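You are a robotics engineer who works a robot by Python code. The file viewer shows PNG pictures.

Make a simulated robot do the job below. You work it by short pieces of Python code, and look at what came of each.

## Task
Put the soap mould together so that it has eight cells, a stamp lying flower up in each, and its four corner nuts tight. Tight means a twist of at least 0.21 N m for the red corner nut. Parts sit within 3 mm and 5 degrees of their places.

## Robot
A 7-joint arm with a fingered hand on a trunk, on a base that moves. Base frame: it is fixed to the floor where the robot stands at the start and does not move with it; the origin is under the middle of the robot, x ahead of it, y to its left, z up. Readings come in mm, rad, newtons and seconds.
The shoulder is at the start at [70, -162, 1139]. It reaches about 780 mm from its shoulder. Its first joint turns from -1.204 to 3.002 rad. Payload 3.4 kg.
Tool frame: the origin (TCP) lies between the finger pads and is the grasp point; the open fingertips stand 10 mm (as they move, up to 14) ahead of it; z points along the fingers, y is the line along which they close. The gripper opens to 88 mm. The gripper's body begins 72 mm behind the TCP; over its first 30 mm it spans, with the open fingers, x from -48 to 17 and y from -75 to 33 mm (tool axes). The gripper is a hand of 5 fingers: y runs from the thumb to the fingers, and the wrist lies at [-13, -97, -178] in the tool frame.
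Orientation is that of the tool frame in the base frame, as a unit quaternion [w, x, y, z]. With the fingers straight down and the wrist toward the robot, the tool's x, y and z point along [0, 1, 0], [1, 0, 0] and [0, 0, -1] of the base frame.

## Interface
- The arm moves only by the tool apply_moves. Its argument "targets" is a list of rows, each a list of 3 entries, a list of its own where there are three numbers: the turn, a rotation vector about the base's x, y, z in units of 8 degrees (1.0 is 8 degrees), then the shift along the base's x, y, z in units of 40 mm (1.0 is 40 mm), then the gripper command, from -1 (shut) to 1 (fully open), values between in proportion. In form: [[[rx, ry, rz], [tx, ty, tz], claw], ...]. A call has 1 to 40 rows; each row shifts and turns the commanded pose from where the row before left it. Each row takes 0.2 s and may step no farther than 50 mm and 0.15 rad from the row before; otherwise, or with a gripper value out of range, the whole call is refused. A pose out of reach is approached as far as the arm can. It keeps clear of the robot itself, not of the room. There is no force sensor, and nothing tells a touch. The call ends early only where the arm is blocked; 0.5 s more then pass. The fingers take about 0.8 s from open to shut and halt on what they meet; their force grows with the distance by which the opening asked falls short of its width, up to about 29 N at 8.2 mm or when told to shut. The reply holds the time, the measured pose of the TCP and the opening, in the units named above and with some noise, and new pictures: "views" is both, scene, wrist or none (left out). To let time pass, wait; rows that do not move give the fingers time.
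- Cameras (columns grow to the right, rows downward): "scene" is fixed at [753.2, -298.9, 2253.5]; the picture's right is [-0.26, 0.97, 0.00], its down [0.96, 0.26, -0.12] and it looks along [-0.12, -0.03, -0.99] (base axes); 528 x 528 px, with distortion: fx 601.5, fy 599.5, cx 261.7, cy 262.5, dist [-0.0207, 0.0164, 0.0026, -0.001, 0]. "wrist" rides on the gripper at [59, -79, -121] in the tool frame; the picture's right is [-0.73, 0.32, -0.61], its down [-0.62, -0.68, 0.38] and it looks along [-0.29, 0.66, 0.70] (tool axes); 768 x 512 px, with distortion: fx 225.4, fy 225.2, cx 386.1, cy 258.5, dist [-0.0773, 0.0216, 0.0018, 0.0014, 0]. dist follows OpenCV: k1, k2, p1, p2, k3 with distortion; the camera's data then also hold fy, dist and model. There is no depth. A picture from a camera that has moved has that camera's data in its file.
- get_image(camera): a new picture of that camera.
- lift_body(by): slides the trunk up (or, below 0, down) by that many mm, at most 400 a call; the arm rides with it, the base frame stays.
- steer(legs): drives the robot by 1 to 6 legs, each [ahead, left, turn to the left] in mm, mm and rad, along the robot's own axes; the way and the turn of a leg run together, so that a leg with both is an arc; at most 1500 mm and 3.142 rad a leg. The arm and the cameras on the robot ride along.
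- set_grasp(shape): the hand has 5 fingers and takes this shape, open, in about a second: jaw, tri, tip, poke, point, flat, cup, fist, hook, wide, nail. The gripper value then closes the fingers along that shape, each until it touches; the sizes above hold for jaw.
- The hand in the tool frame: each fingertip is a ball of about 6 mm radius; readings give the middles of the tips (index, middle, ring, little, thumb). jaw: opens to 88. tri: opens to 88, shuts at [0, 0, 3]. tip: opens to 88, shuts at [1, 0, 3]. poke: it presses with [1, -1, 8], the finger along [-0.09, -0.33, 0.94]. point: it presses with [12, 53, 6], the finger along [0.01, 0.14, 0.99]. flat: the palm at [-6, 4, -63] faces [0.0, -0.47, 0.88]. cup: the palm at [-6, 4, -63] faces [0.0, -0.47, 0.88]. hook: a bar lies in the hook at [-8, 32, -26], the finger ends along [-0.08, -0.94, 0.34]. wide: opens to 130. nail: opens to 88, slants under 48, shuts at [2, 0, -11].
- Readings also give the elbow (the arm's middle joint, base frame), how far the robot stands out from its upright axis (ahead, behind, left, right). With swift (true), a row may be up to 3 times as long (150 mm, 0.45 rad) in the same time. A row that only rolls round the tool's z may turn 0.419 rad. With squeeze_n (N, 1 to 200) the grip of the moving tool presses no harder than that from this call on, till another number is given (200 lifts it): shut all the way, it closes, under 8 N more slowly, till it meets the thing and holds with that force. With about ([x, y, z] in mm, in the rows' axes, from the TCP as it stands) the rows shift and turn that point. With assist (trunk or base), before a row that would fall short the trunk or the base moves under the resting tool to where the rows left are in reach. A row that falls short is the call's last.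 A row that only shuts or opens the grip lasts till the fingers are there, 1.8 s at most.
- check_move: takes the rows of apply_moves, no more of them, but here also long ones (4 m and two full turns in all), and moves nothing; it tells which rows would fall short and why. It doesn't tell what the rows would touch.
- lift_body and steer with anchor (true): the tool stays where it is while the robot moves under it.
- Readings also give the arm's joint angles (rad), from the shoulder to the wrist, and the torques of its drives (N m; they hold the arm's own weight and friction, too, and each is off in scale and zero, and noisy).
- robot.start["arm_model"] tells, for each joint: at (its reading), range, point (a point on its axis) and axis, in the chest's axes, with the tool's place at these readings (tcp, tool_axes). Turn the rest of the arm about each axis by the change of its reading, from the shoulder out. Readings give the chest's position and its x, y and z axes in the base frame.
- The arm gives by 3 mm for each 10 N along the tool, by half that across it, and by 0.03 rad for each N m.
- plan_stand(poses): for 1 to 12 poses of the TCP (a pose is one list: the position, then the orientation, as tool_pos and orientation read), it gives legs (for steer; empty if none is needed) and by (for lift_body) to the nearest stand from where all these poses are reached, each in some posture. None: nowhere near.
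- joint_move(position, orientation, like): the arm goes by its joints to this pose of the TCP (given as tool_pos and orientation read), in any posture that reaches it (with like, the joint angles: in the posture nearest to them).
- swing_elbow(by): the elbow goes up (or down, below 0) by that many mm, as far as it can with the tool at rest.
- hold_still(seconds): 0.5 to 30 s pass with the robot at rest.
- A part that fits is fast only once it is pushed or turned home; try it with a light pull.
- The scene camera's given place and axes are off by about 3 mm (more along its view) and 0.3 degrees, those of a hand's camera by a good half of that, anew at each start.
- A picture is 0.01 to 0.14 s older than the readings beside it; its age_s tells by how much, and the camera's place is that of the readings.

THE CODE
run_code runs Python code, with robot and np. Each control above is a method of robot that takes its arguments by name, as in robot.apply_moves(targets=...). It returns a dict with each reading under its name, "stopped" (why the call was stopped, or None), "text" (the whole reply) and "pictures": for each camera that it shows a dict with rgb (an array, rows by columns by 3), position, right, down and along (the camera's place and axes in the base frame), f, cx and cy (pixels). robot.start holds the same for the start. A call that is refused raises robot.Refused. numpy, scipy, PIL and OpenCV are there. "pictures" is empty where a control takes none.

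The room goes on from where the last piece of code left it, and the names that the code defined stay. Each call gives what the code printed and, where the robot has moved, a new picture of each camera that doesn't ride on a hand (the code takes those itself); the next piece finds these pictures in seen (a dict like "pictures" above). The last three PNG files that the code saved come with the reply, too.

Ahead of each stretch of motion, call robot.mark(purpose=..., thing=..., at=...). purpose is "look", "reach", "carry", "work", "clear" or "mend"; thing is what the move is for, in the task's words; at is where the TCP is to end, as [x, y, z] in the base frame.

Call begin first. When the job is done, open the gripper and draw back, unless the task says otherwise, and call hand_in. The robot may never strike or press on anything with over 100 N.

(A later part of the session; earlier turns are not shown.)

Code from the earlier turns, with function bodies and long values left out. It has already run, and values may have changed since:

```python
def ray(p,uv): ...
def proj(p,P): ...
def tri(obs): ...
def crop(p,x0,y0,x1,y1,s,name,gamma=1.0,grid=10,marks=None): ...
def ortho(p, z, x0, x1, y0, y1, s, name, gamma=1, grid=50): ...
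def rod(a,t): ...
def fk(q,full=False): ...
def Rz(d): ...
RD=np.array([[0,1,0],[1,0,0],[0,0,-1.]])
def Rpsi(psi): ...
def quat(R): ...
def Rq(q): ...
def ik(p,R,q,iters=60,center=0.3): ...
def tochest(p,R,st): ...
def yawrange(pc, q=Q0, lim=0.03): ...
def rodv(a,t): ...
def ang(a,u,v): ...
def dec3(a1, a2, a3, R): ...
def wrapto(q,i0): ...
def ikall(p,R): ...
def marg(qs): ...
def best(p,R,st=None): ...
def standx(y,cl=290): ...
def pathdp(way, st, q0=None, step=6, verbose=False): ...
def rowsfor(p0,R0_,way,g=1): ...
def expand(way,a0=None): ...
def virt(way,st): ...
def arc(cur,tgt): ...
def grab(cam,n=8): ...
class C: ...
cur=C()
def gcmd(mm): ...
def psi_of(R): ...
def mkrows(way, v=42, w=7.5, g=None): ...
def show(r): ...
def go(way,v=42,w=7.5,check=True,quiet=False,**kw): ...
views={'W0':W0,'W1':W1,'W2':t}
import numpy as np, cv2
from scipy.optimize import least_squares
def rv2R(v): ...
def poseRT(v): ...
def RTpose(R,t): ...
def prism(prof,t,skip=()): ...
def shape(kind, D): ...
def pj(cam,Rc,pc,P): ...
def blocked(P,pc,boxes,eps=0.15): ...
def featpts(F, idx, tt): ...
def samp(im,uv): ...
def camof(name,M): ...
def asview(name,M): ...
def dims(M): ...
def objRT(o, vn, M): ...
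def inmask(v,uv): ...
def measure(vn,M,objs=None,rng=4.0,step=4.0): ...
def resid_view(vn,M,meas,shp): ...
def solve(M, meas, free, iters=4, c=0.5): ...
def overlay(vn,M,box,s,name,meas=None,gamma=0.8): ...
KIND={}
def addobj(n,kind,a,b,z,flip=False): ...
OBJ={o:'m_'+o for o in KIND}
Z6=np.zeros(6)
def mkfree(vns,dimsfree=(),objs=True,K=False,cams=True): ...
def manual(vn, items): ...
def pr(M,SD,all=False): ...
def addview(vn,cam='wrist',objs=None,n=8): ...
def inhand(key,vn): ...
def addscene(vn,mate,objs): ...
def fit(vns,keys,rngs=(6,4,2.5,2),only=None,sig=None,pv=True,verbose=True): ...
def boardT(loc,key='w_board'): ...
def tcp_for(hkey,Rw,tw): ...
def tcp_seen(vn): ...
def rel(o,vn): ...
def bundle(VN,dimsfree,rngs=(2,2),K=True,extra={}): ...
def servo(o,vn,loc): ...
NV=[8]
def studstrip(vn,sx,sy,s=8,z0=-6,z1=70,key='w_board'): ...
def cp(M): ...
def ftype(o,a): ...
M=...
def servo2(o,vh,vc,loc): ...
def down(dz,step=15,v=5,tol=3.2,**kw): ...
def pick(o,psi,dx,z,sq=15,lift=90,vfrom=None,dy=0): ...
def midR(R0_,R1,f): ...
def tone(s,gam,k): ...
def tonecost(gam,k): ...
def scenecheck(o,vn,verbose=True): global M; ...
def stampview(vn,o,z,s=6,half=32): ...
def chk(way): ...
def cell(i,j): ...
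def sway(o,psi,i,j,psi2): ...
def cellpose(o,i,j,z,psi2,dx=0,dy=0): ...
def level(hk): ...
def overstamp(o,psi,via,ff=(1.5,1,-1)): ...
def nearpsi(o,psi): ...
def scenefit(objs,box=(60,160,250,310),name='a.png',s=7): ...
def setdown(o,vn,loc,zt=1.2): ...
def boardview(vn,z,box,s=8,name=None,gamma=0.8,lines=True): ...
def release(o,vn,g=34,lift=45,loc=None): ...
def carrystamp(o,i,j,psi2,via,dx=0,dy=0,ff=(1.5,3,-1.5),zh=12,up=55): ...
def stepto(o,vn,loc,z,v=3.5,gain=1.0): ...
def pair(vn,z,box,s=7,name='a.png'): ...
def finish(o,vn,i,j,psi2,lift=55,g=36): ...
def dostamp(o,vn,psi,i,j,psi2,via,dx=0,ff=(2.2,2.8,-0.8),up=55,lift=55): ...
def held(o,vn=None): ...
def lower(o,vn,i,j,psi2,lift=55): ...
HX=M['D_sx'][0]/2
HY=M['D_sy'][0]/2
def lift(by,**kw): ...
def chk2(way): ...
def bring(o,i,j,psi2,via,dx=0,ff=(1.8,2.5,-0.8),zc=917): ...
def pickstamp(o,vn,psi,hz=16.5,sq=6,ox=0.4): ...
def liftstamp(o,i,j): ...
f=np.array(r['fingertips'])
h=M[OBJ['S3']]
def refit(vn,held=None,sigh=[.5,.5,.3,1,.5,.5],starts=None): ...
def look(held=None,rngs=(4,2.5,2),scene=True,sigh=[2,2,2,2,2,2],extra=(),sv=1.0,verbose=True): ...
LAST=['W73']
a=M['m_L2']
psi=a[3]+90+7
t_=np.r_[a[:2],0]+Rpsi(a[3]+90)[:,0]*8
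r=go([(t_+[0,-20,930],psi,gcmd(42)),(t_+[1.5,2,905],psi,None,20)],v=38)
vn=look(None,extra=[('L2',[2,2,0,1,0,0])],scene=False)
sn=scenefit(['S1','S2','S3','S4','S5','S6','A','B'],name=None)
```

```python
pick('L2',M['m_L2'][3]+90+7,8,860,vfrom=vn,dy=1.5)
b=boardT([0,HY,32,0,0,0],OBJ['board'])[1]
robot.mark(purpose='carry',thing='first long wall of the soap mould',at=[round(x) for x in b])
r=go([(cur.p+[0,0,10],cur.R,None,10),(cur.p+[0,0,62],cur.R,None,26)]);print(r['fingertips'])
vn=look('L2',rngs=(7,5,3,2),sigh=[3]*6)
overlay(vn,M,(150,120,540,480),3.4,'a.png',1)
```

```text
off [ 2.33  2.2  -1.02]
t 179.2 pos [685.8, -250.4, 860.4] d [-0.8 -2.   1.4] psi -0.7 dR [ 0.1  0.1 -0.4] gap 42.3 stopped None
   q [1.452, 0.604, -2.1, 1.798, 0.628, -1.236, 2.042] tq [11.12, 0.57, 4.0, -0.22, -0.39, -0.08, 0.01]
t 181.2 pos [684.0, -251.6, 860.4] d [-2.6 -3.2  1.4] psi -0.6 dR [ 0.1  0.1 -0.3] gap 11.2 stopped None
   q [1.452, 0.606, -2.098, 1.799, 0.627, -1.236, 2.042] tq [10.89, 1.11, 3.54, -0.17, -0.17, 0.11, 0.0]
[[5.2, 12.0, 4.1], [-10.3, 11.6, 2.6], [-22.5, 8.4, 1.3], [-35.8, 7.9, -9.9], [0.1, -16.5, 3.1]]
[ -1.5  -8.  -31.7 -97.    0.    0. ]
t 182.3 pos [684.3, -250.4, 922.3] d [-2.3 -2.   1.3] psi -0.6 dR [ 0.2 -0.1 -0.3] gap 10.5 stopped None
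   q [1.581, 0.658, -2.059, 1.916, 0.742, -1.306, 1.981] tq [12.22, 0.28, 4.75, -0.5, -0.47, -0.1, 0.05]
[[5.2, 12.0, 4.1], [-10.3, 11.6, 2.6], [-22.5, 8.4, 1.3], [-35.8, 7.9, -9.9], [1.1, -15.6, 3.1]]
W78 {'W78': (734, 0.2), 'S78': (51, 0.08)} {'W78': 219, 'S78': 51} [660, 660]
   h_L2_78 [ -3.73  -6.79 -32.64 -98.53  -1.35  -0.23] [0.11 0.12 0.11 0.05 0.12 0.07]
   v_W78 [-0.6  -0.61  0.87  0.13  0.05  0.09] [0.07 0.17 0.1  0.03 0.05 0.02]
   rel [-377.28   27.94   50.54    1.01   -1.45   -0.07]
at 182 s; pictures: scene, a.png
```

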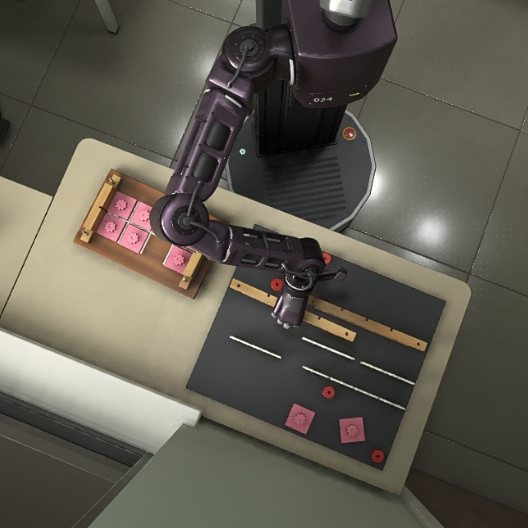

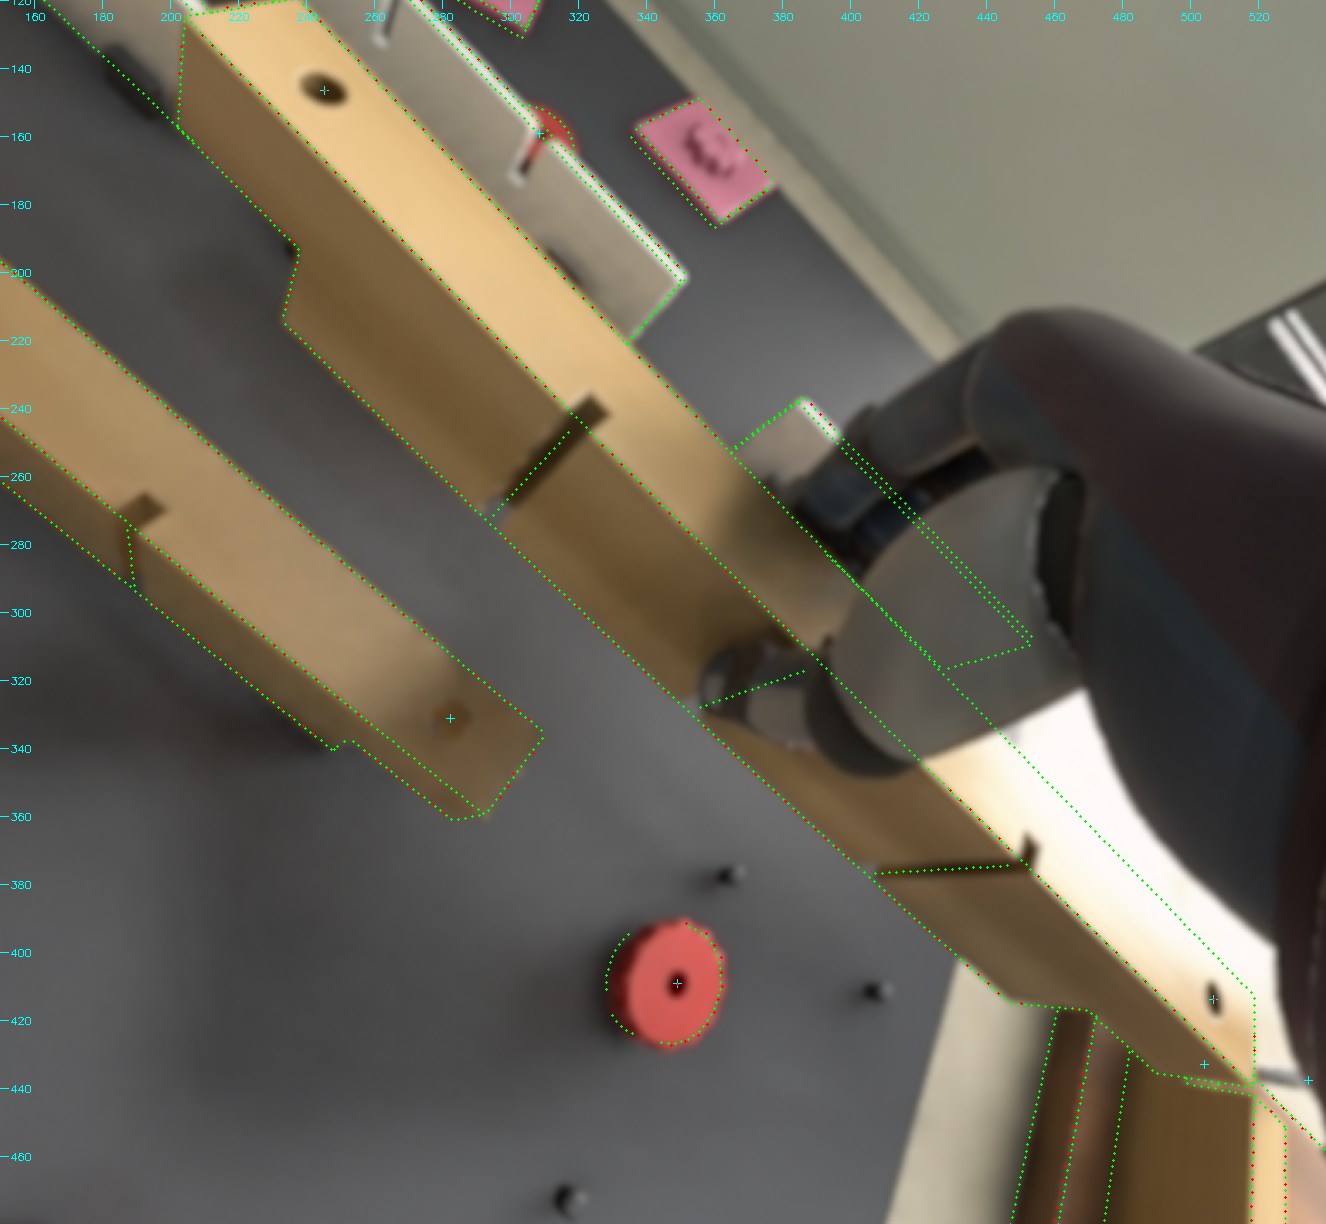

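```python
p,R=tcp_for(OBJ['L2'],*boardT([0,HY+0.4,52,0,0,0],OBJ['board']));p=p+[1.5,2.5,-1];print(p,psi_of(R))
r=go([(cur.p+[0,-20,27],cur.R,None,25),([675,-450,950],midR(cur.R,R,0.6)),([p[0],p[1],948],R,None,32),(p,R,None,10)],v=38)
if r:
    print(r['fingertips'])
    vn=look('L2',rngs=(5,3,2),sigh=[2]*6);scenecheck('L2',vn)
    overlay(vn,M,(150,100,560,480),3.2,'a.png',1);overlay('S'+vn[1:],M,(60,190,230,310),7,'b.png',1)
```

```text
[ 659.02385463 -627.25435531  923.51714754] -1.5432212662390103
t 186.6 pos [657.6, -628.4, 924.6] d [-1.4 -1.1  1.1] psi -1.6 dR [-0.1  0.3 -0.1] gap 11.0 stopped None
   q [1.698, 1.904, -2.138, 2.042, 0.716, -0.735, 1.016] tq [0.72, -1.51, 5.34, -0.09, -0.16, 0.55, 0.05]
[[3.4, 14.2, 4.2], [-10.1, 12.0, 2.5], [-22.7, 4.3, -1.4], [-35.1, 6.6, -10.3], [7.5, -12.4, 2.2]]
W79 {'W79': (558, 0.47), 'S79': (5, 0.28)} {'W79': 2, 'S79': 5} [359, 359, 356, 360, 360]
   h_L2_79 [ -2.72  -7.6  -32.47 -98.75  -1.97  -0.59] [1.51 1.2  1.82 1.07 1.46 0.91]
   v_W79 [-1.06  0.99  0.4  -0.1  -0.18  0.04] [0.17 0.12 0.14 0.05 0.09 0.03]
   rel [-0.24 68.01 52.84 -0.2  -0.74 -0.49]
   scene rel [-1.59 67.14 52.82 -1.23 -0.74 -0.46] board shift [-0.11 -0.86 -0.41] {'S79': (67, 0.12)}
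at 187 s; pictures: scene, a.png, b.png
```

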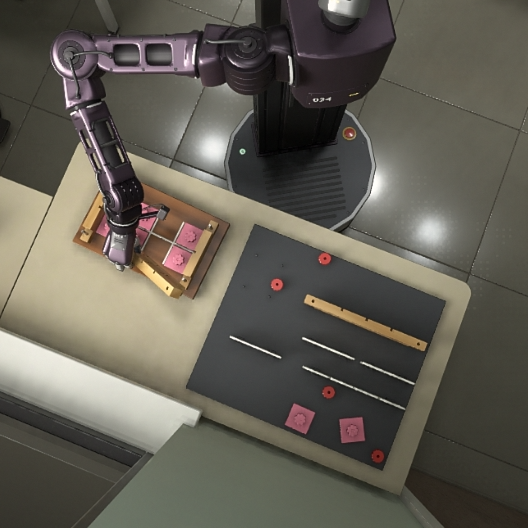

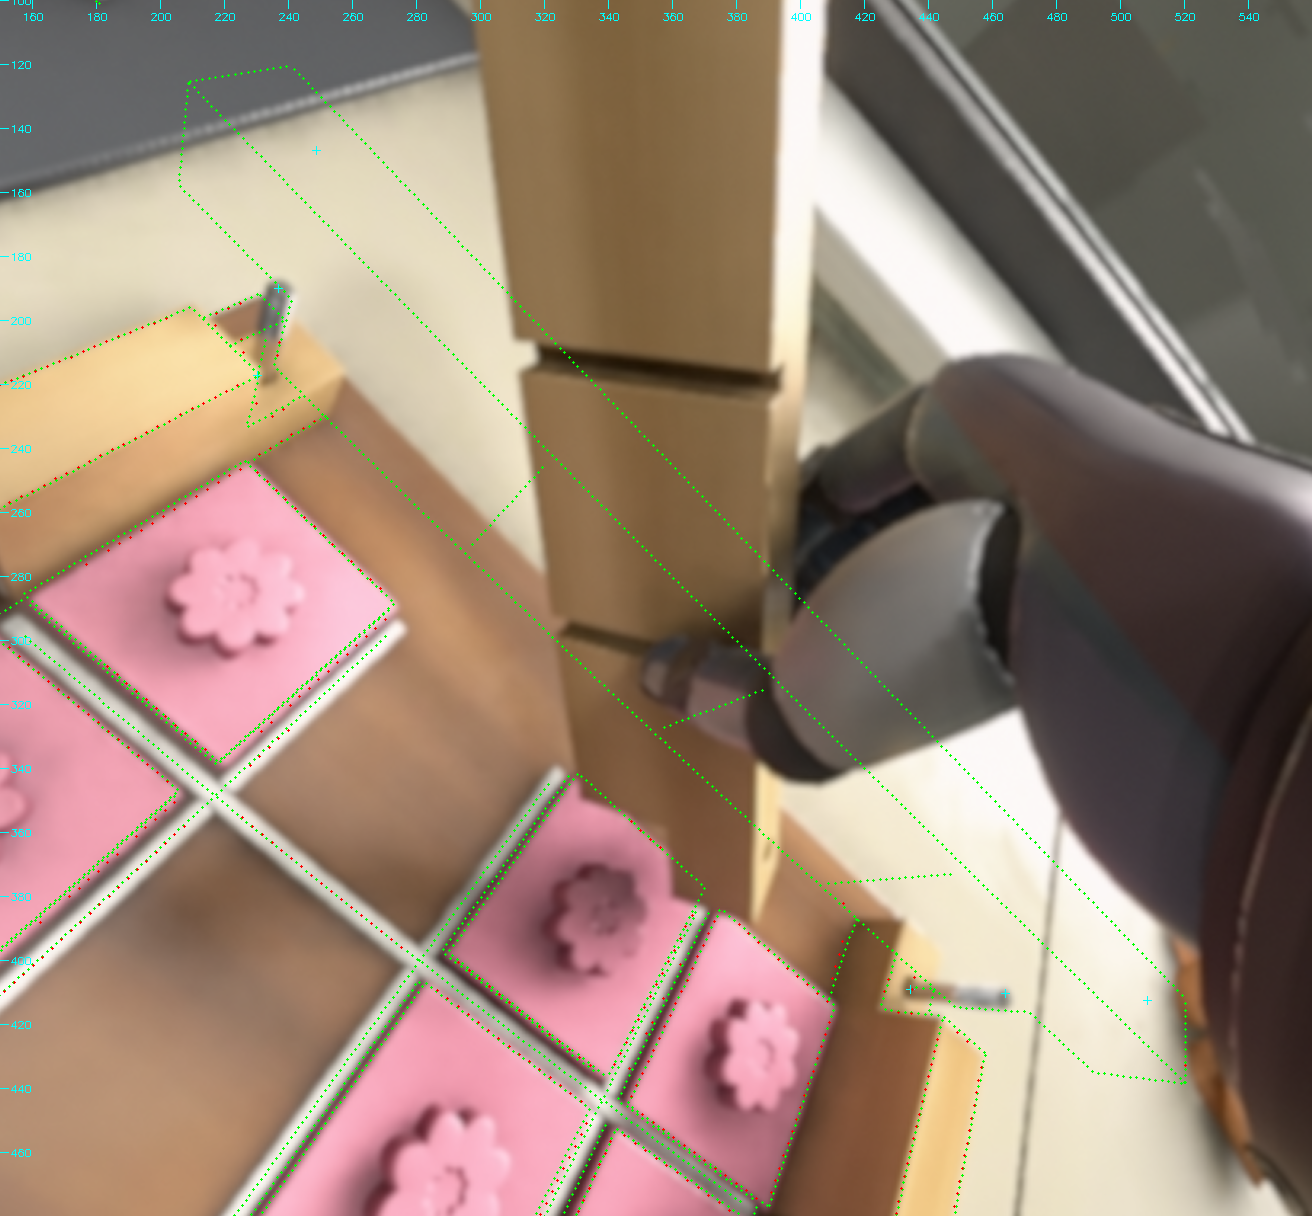

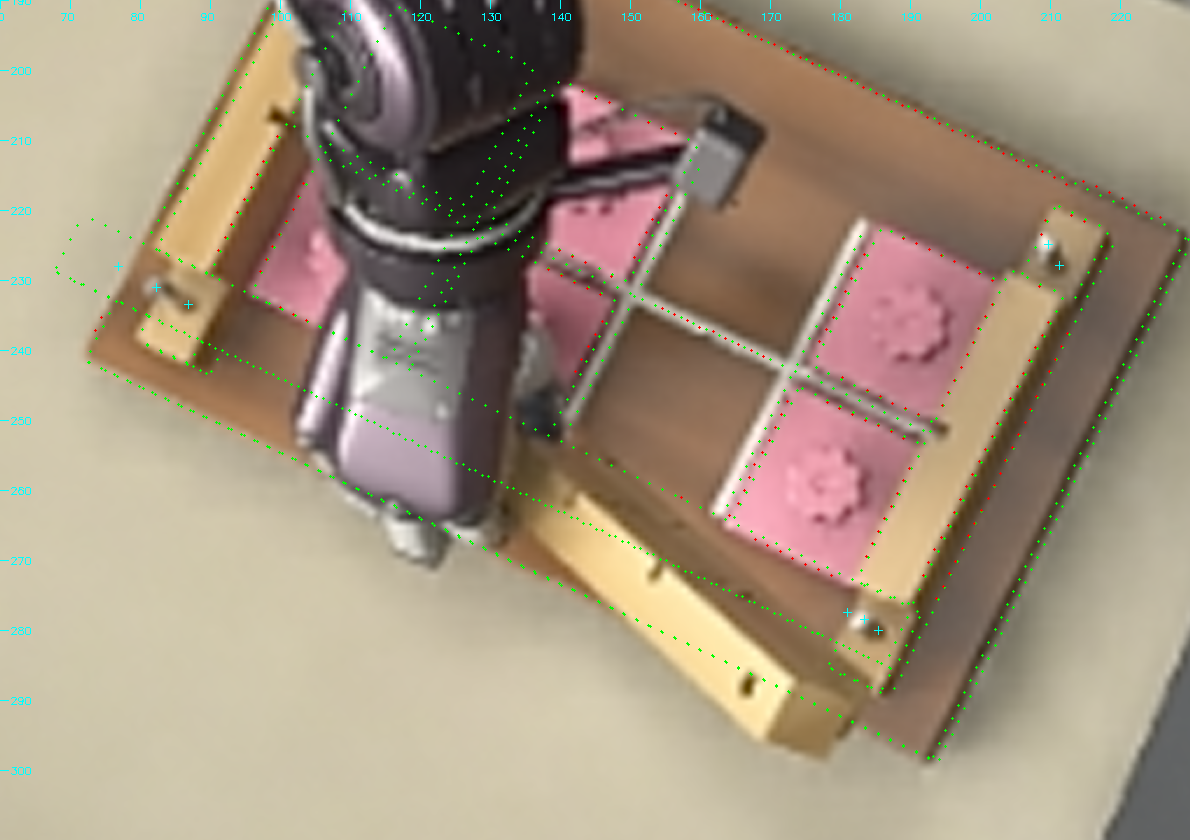

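```python
k=OBJ['L2'];D=dims(M);t2=D['t']/2
pts=[('W79',(-60,-t2,0),(315,211)),('W79',(-60,-t2,D['h']),(391,220)),('W79',(0,-t2,0),(322.5,296)),('W79',(D['al'],-t2,0),(331,347)),('W79',(D['Ll']/2,-t2,D['lap']),(360,379)),('W79',(D['Ll']/2,-t2,D['h']),(385,388)),
('S79',(-HX,0,D['h']),(166.8,287.8)),('S79',(-60,-t2+3,D['h']),(153.5,271.5))]
def f(x):
    M[k][:]=x;out=[]
    for v,P,uv in pts:
        R,t=objRT('L2',v,M);out+=list(proj(asview(v,M),R@np.array(P)+t)-uv)
    return np.array(out)
so=least_squares(f,[-3,-7,-30,-98,0,35],loss='soft_l1');print(so.x.round(1),so.fun.round(1));f(so.x)
fit(['W79','S79'],[k,OBJ['board']],rngs=(5,3,2),sig={k:[3]*6,OBJ['board']:[2,2,0,1,0,0]})
Rw,tw=objRT('L2','W79',M);Rb,tb=poseRT(M[OBJ['board']])
for nm,P in[('low body corner',(D['al'],-t2,0)),('low body corner2',(D['al'],t2,0)),('lap end',(D['Ll']/2,-t2,D['lap'])),('lap end2',(D['Ll']/2,t2,D['lap'])),('COM',(0,0,25.5)),('high end',(-D['Ll']/2,0,D['h']))]: print(nm,(Rb.T@(Rw@np.array(P)+tw-tb)).round(1))
R,t=poseRT(M[k]);print('tips in wall',((np.array(cur.r['fingertips'])@RD.T-t)@R).round(1))
R,t=poseRT(M['h_L2_78']);print('before',((views['W78']['tips']@RD.T-t)@R).round(1))
print(rel('L2','W79'))
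overlay('W79',M,(150,60,560,480),3.0,'a.png',1);overlay('S79',M,(60,190,230,310),7,'b.png',1)
```

```text
[ 16.2  30.3 -40.  -96.4 -17.8  48.7] [ -0.2   0.7  -2.2  -1.3   2.7 -12.7   7.   16.5  -0.4   1.   -5.1  -4.6 -14.5  -5.7 -13.8  -1.5]
{'W79': (652, 0.39), 'S79': (593, 0.12)}
   h_L2_79 [ 15.95  35.64 -39.35 -95.89 -19.02  49.71] [0.59 0.39 0.31 1.01 0.78 0.46]
   w_board2 [ 587.17 -625.35  839.79 -100.24    0.      0.  ] [0.09 0.08 0.   0.03 0.   0.  ]
   v_W79 [-0.77  0.12  0.13 -0.17 -0.09 -0.06] [0.16 0.12 0.11 0.04 0.07 0.03]
    W79 {'L2': 49, 'board': 82}
    S79 {'L2': 12, 'board': 63}
low body corner [ 32.3  60.7 -38.9]
low body corner2 [ 28.8  79.3 -44.2]
lap end [ 68.5  65.3 -46.6]
lap end2 [ 65.   83.9 -51.8]
COM [-27.3  88.1  61.5]
high end [-106.9  107.7  184. ]
tips in wall [[ -5.5 -12.9  45.6]
 [  2.2 -16.   56.6]
 [  8.8 -24.9  67.1]
 [  9.5 -25.7  82.5]
 [ -4.3 -38.8  38.1]]
before [[-14.1  13.1  28.9]
 [  1.3  15.   30.4]
 [ 13.9  13.6  31.6]
 [ 27.1  14.8  42.8]
 [ -5.9 -13.6  29.3]]
[-45.98233419  80.24621328  46.06044044   3.24189099 -17.71210629  49.71708887]
at 187 s; pictures: a.png, b.png
```

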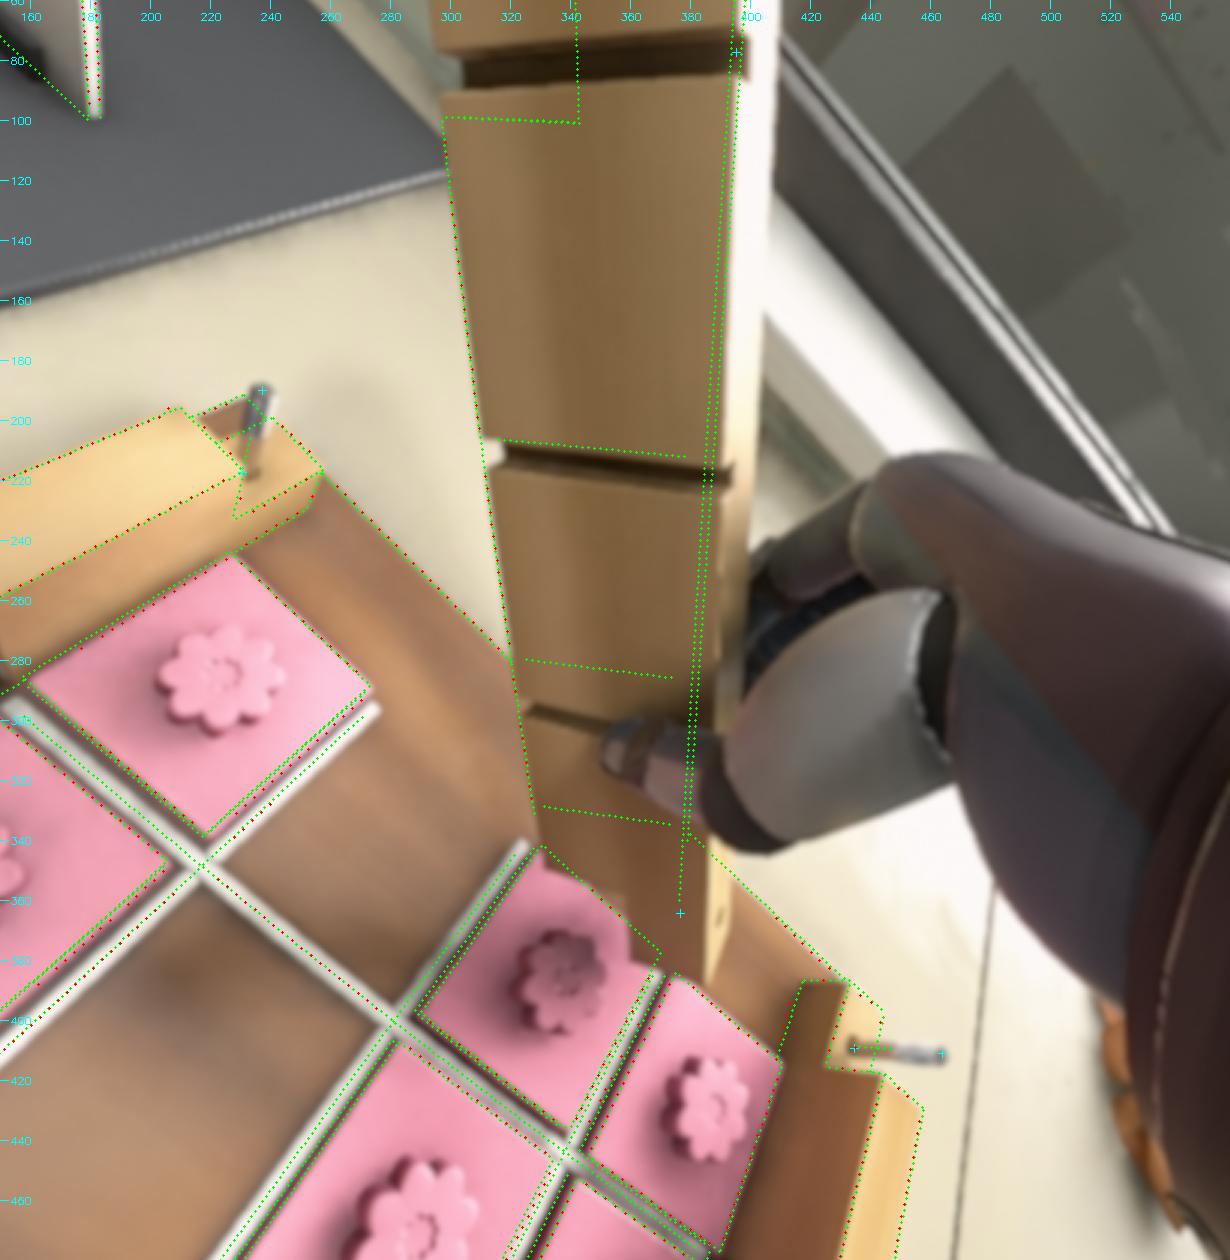

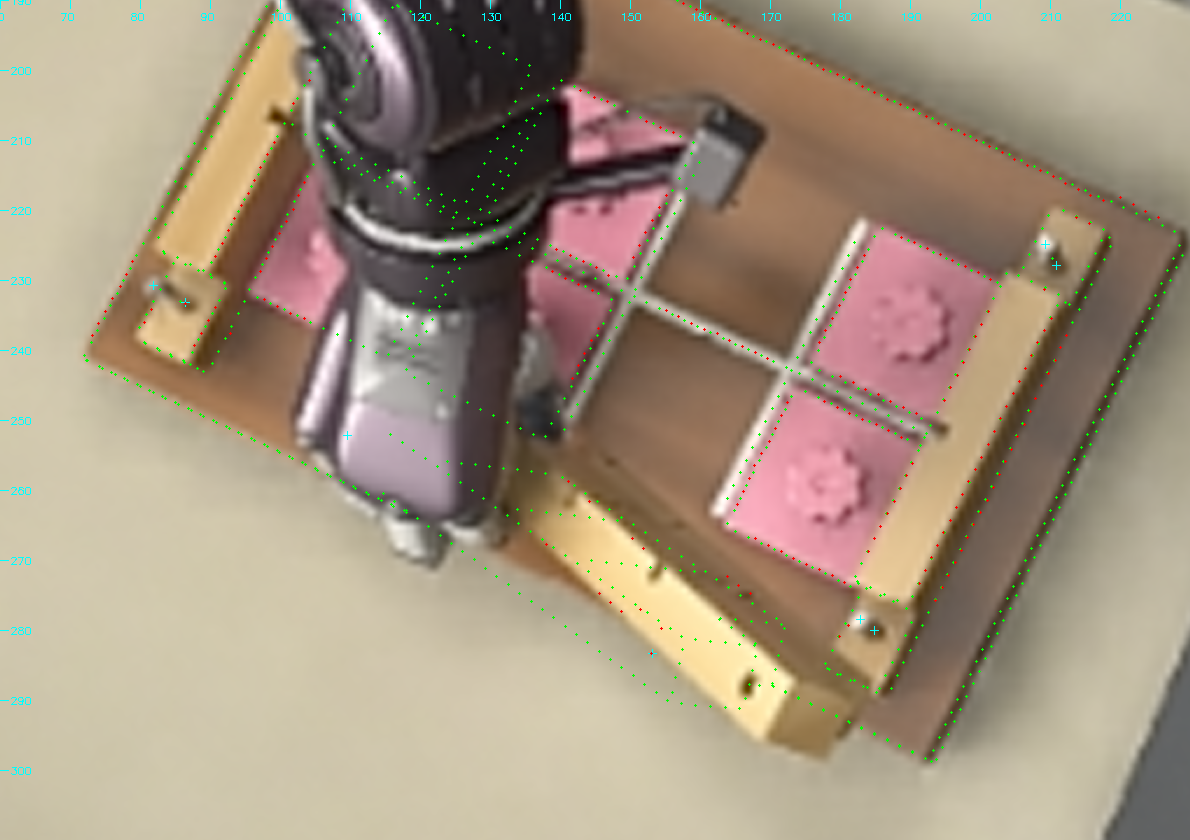

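```python
pts=[('W79',(-60,-t2,0),(296,82.5)),('W79',(-60,-t2,D['h']),(395,79)),('W79',(0,-t2,0),(313,211)),('W79',(0,-t2,D['h']),(391,220)),('W79',(60,-t2,0),(322.5,296)),('W79',(D['al'],-t2,0),(331,347)),('W79',(D['Ll']/2,-t2,D['lap']),(360,379)),('W79',(D['Ll']/2,-t2,D['h']),(385,388)),
('S79',(-HX,0,D['h']),(166.8,287.8)),('S79',(-60,-t2+3,D['h']),(153.5,271.5))]
so=least_squares(f,[10,30,0,-98,0,40],loss='soft_l1');print(so.x.round(1),so.fun.round(1));f(so.x)
fit(['W79','S79'],[k,OBJ['board']],rngs=(4,3,2),sig={k:[3]*6,OBJ['board']:[2,2,0,1,0,0]})
def report():
  Rw,tw=objRT('L2',vn,M);Rb,tb=poseRT(M[OBJ['board']])
  for nm,P in[('low body corner',(D['al'],-t2,0)),('low body corner2',(D['al'],t2,0)),('lap end',(D['Ll']/2,-t2,D['lap'])),('lap end2',(D['Ll']/2,t2,D['lap'])),('COM',(0,0,25.5)),('high end',(-D['Ll']/2,0,D['h']))]: print(nm,(Rb.T@(Rw@np.array(P)+tw-tb)).round(1))
  R,t=poseRT(M[OBJ['L2']]);print('tips in wall',((np.array(cur.r['fingertips'])@RD.T-t)@R).round(1))
  print(rel('L2',vn),'tcp',(Rb.T@(tcp_seen(vn)[0]-tb)).round(1))
report()
overlay('W79',M,(150,0,560,480),2.7,'a.png',1);overlay('S79',M,(60,190,230,310),7,'b.png',1)
```

```text
[  17.6   67.8   15.7 -106.   -14.    43.9] [ 0.1  2.   0.7 -1.1 -1.7 -0.3 -0.2  0.8  0.5 -1.3  0.5  2.1 -1.1 -0.1  0.2 -0.4  0.2  0.1  0.2  0.4]
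{'W79': (783, 0.39), 'S79': (631, 0.12)}
   h_L2_79 [  16.54   67.68   16.11 -106.19  -14.2    43.77] [0.16 0.31 0.4  0.13 0.19 0.07]
   w_board2 [ 587.21 -625.36  839.79 -100.23    0.      0.  ] [0.08 0.08 0.   0.03 0.   0.  ]
   v_W79 [-0.51 -0.01 -0.02 -0.11  0.03 -0.06] [0.14 0.11 0.11 0.04 0.06 0.03]
    W79 {'L2': 168, 'board': 81}
    S79 {'L2': 50, 'board': 62}
low body corner [ 4.3 45.4 23. ]
low body corner2 [ 5.  64.7 19. ]
lap end [41.3 43.1 19.2]
lap end2 [42.  62.4 15.2]
COM [-59.6  78.1 119.1]
high end [-147.   105.8  234.6]
tips in wall [[ 57.6  14.1  32.1]
 [ 66.1  14.1  42.9]
 [ 74.1   8.2  54.5]
 [ 75.7  10.8  69.7]
 [ 61.2 -12.5  29.9]]
[-77.66389926  75.14676067 101.34575294  -7.1616368  -13.06843828  43.98079399] tcp [-8.3 69.2 85.1]
at 187 s; pictures: a.png, b.png
```

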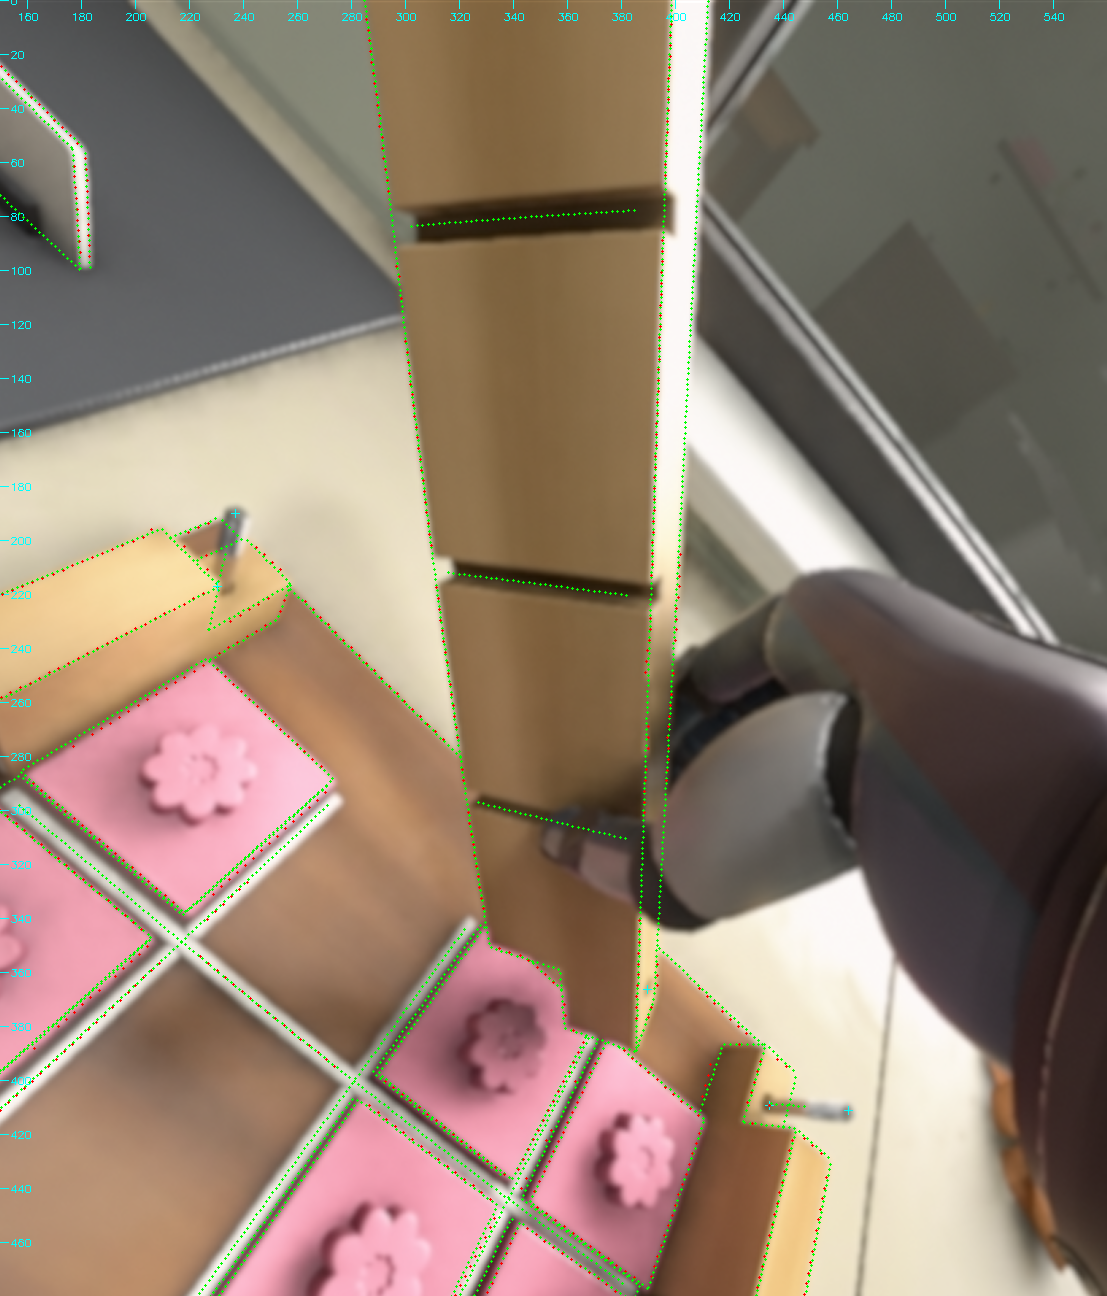

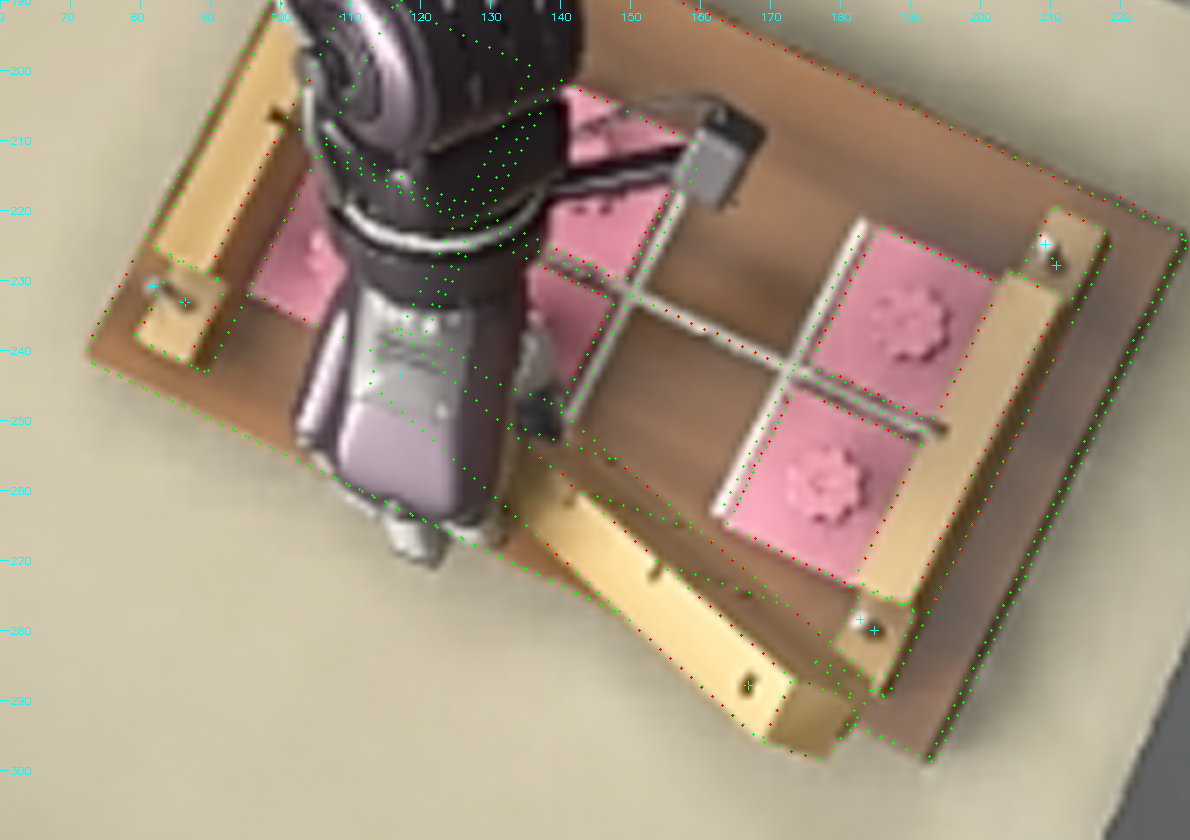

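```python
import inspect
print(cur.p, psi_of(cur.R), cur.g)
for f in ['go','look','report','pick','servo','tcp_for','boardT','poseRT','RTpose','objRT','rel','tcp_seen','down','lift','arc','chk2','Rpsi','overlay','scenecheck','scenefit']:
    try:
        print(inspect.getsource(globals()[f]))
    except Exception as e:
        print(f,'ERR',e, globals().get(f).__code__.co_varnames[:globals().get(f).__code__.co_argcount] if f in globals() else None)
print({k:np.round(v,1).tolist() for k,v in M.items() if not k.startswith('c_')})
print(OBJ, KIND)
```

```text
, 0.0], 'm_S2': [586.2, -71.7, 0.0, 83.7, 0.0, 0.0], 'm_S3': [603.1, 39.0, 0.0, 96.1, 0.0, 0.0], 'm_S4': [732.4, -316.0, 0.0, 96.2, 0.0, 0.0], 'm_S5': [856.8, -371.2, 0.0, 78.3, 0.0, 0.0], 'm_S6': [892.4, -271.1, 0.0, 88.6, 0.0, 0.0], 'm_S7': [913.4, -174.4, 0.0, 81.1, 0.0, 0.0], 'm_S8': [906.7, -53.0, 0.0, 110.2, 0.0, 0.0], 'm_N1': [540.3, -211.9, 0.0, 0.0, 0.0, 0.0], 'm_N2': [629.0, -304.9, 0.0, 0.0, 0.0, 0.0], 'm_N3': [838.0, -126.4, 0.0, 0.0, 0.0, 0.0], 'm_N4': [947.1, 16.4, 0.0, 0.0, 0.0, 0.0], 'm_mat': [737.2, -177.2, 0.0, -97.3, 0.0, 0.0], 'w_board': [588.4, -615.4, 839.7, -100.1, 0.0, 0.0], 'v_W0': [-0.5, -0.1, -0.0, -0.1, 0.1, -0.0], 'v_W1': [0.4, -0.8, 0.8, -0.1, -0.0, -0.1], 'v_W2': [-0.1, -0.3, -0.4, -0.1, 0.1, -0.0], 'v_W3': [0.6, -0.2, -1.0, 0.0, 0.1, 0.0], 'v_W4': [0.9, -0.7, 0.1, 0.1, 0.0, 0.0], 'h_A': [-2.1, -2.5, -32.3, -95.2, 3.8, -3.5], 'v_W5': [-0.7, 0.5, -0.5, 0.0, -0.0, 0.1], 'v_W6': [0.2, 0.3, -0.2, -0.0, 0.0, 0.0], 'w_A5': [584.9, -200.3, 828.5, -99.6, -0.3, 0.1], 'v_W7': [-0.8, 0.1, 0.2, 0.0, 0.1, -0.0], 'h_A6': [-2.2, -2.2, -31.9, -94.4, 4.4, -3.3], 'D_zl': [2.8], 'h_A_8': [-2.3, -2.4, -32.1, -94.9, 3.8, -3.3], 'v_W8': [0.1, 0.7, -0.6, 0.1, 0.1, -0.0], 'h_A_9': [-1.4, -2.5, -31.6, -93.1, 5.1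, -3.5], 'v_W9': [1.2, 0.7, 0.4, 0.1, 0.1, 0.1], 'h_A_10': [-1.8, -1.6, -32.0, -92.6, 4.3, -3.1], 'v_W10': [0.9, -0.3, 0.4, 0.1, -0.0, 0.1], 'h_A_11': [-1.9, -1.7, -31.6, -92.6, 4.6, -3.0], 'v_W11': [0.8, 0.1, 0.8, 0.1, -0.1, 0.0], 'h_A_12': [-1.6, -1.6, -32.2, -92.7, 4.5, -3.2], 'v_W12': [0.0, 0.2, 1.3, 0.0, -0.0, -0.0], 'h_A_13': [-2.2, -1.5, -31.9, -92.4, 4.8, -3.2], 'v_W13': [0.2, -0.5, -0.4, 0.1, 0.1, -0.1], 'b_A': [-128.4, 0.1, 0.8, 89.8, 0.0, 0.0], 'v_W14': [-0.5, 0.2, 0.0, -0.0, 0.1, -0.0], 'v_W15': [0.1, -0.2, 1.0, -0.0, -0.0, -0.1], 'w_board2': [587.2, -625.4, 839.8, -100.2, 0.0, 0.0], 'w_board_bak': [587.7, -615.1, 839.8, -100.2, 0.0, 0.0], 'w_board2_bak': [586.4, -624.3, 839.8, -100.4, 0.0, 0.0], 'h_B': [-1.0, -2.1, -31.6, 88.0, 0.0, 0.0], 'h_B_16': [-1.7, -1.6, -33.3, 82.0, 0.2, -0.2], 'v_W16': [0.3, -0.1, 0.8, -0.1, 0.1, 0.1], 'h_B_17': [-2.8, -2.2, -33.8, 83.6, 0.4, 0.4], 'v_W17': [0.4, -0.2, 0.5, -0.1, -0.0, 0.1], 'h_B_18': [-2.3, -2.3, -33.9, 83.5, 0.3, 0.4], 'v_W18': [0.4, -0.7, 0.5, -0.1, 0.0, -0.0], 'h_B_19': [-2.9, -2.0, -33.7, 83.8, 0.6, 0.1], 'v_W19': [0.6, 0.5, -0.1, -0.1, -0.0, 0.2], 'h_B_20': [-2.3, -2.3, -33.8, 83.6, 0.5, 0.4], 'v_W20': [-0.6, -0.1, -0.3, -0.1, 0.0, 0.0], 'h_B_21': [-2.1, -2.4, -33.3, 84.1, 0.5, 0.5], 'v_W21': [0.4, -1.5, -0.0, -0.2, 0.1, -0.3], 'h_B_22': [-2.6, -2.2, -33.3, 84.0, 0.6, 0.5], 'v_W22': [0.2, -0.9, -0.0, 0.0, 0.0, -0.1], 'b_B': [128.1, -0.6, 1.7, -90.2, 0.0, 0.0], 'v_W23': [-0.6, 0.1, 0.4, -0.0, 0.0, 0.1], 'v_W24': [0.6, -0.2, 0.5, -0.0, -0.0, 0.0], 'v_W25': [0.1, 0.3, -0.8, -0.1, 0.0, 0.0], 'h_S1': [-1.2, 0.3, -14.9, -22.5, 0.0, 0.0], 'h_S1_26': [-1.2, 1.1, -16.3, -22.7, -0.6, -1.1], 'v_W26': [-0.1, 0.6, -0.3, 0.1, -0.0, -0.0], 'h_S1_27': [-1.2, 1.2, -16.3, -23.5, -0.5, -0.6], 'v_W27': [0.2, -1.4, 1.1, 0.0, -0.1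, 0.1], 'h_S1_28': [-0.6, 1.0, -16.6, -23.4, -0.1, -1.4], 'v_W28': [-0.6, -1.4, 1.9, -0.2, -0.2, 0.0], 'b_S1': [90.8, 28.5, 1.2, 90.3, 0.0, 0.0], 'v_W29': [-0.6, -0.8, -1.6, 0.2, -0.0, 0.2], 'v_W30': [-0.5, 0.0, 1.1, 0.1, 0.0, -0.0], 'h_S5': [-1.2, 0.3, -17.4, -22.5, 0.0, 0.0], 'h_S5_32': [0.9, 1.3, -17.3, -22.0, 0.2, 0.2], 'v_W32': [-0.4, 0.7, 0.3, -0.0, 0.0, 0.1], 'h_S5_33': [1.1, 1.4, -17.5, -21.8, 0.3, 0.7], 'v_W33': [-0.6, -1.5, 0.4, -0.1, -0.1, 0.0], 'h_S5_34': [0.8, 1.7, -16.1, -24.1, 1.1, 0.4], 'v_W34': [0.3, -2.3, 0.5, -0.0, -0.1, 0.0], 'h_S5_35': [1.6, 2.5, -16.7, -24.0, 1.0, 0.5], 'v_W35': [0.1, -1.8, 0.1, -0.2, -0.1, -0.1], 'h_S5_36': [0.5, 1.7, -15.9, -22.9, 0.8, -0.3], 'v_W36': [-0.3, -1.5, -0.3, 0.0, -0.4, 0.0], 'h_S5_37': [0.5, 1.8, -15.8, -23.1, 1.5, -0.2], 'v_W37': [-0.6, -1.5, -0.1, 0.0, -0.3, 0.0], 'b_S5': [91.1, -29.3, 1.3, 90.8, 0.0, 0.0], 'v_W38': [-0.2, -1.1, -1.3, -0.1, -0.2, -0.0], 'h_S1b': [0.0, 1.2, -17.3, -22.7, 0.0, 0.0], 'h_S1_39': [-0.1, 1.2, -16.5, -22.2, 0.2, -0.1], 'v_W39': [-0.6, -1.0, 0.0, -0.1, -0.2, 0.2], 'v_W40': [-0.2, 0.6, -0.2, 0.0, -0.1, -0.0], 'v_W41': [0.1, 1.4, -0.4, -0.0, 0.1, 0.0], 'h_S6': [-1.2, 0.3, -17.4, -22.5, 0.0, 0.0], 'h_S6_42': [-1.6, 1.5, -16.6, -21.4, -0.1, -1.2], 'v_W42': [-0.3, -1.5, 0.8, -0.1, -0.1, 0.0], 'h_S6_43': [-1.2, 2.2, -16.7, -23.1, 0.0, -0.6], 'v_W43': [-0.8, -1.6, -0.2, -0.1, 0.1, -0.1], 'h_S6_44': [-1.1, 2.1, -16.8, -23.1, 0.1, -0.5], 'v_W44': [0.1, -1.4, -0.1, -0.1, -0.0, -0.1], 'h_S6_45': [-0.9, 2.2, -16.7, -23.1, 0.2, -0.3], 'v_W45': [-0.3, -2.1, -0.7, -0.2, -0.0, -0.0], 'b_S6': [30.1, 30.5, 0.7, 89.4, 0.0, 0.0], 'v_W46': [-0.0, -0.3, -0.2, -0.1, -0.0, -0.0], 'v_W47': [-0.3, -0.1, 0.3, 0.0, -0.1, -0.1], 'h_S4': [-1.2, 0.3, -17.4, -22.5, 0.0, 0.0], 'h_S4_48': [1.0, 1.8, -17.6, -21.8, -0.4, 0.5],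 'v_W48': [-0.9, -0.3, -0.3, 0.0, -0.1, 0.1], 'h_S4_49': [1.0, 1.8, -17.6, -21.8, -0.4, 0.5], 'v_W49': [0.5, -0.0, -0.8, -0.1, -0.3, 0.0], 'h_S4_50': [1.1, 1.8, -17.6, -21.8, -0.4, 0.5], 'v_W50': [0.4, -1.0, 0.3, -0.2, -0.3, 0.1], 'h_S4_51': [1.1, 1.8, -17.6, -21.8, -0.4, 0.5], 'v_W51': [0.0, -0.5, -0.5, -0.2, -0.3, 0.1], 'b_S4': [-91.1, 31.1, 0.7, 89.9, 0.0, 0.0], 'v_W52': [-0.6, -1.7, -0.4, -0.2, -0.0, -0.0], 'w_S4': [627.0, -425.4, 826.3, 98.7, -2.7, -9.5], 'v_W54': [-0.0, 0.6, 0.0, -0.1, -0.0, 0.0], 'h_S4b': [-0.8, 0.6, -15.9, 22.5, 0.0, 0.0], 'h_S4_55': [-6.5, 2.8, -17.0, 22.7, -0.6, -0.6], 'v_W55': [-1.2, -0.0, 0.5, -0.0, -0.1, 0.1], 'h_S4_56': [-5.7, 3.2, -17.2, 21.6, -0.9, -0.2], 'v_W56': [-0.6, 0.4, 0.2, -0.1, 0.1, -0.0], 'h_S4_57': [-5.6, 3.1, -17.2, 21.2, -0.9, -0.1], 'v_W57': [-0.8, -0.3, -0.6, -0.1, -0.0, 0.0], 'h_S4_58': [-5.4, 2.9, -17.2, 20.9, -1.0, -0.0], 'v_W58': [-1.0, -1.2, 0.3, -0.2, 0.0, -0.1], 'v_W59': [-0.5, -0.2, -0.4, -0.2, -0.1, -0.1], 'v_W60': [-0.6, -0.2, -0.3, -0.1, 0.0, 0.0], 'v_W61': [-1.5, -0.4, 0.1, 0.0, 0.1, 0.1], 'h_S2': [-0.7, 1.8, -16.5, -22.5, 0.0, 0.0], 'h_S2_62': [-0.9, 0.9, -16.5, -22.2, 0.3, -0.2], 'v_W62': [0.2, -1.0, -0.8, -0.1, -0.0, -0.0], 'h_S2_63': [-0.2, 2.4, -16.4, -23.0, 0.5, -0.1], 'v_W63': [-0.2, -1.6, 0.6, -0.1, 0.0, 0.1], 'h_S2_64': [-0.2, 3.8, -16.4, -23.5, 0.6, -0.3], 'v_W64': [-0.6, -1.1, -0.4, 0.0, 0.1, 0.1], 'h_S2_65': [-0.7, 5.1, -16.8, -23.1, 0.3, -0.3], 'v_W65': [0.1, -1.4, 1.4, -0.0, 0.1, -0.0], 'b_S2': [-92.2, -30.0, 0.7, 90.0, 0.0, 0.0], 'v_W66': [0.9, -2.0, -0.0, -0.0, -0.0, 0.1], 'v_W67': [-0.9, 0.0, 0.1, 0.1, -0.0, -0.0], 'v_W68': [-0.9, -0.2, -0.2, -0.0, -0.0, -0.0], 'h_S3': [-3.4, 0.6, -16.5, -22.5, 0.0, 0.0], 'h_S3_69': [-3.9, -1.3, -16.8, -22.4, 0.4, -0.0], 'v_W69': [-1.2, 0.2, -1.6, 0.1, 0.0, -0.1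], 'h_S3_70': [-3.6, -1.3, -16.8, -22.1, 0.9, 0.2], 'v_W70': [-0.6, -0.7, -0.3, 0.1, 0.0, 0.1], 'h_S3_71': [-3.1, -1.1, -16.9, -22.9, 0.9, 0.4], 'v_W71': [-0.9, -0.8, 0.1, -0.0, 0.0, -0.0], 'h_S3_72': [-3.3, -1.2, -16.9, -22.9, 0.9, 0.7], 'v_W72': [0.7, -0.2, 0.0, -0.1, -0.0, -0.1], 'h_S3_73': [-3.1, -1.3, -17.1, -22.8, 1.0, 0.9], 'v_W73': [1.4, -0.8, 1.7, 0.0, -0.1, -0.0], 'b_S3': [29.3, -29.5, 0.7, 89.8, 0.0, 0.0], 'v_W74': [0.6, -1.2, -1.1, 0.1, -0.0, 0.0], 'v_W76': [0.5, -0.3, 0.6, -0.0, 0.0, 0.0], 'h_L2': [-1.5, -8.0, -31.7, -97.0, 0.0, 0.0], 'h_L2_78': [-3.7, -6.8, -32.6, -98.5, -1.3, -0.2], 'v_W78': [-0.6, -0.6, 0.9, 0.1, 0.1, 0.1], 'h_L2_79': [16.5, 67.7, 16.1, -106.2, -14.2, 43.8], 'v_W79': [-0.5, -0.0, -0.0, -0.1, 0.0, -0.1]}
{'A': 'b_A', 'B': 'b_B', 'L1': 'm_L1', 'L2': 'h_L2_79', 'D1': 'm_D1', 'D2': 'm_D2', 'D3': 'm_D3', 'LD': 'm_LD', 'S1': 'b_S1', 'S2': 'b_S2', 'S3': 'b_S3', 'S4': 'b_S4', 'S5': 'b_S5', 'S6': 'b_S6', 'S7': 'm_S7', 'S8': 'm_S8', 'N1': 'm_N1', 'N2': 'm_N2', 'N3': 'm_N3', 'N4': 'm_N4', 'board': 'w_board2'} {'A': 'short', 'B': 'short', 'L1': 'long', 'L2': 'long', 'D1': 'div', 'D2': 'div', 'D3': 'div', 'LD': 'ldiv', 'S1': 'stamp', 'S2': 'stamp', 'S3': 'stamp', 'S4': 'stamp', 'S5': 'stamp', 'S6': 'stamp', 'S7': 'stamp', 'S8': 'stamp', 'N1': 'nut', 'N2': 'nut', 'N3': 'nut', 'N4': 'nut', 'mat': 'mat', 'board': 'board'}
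at 187 s; pictures: none, as the robot has not moved
```

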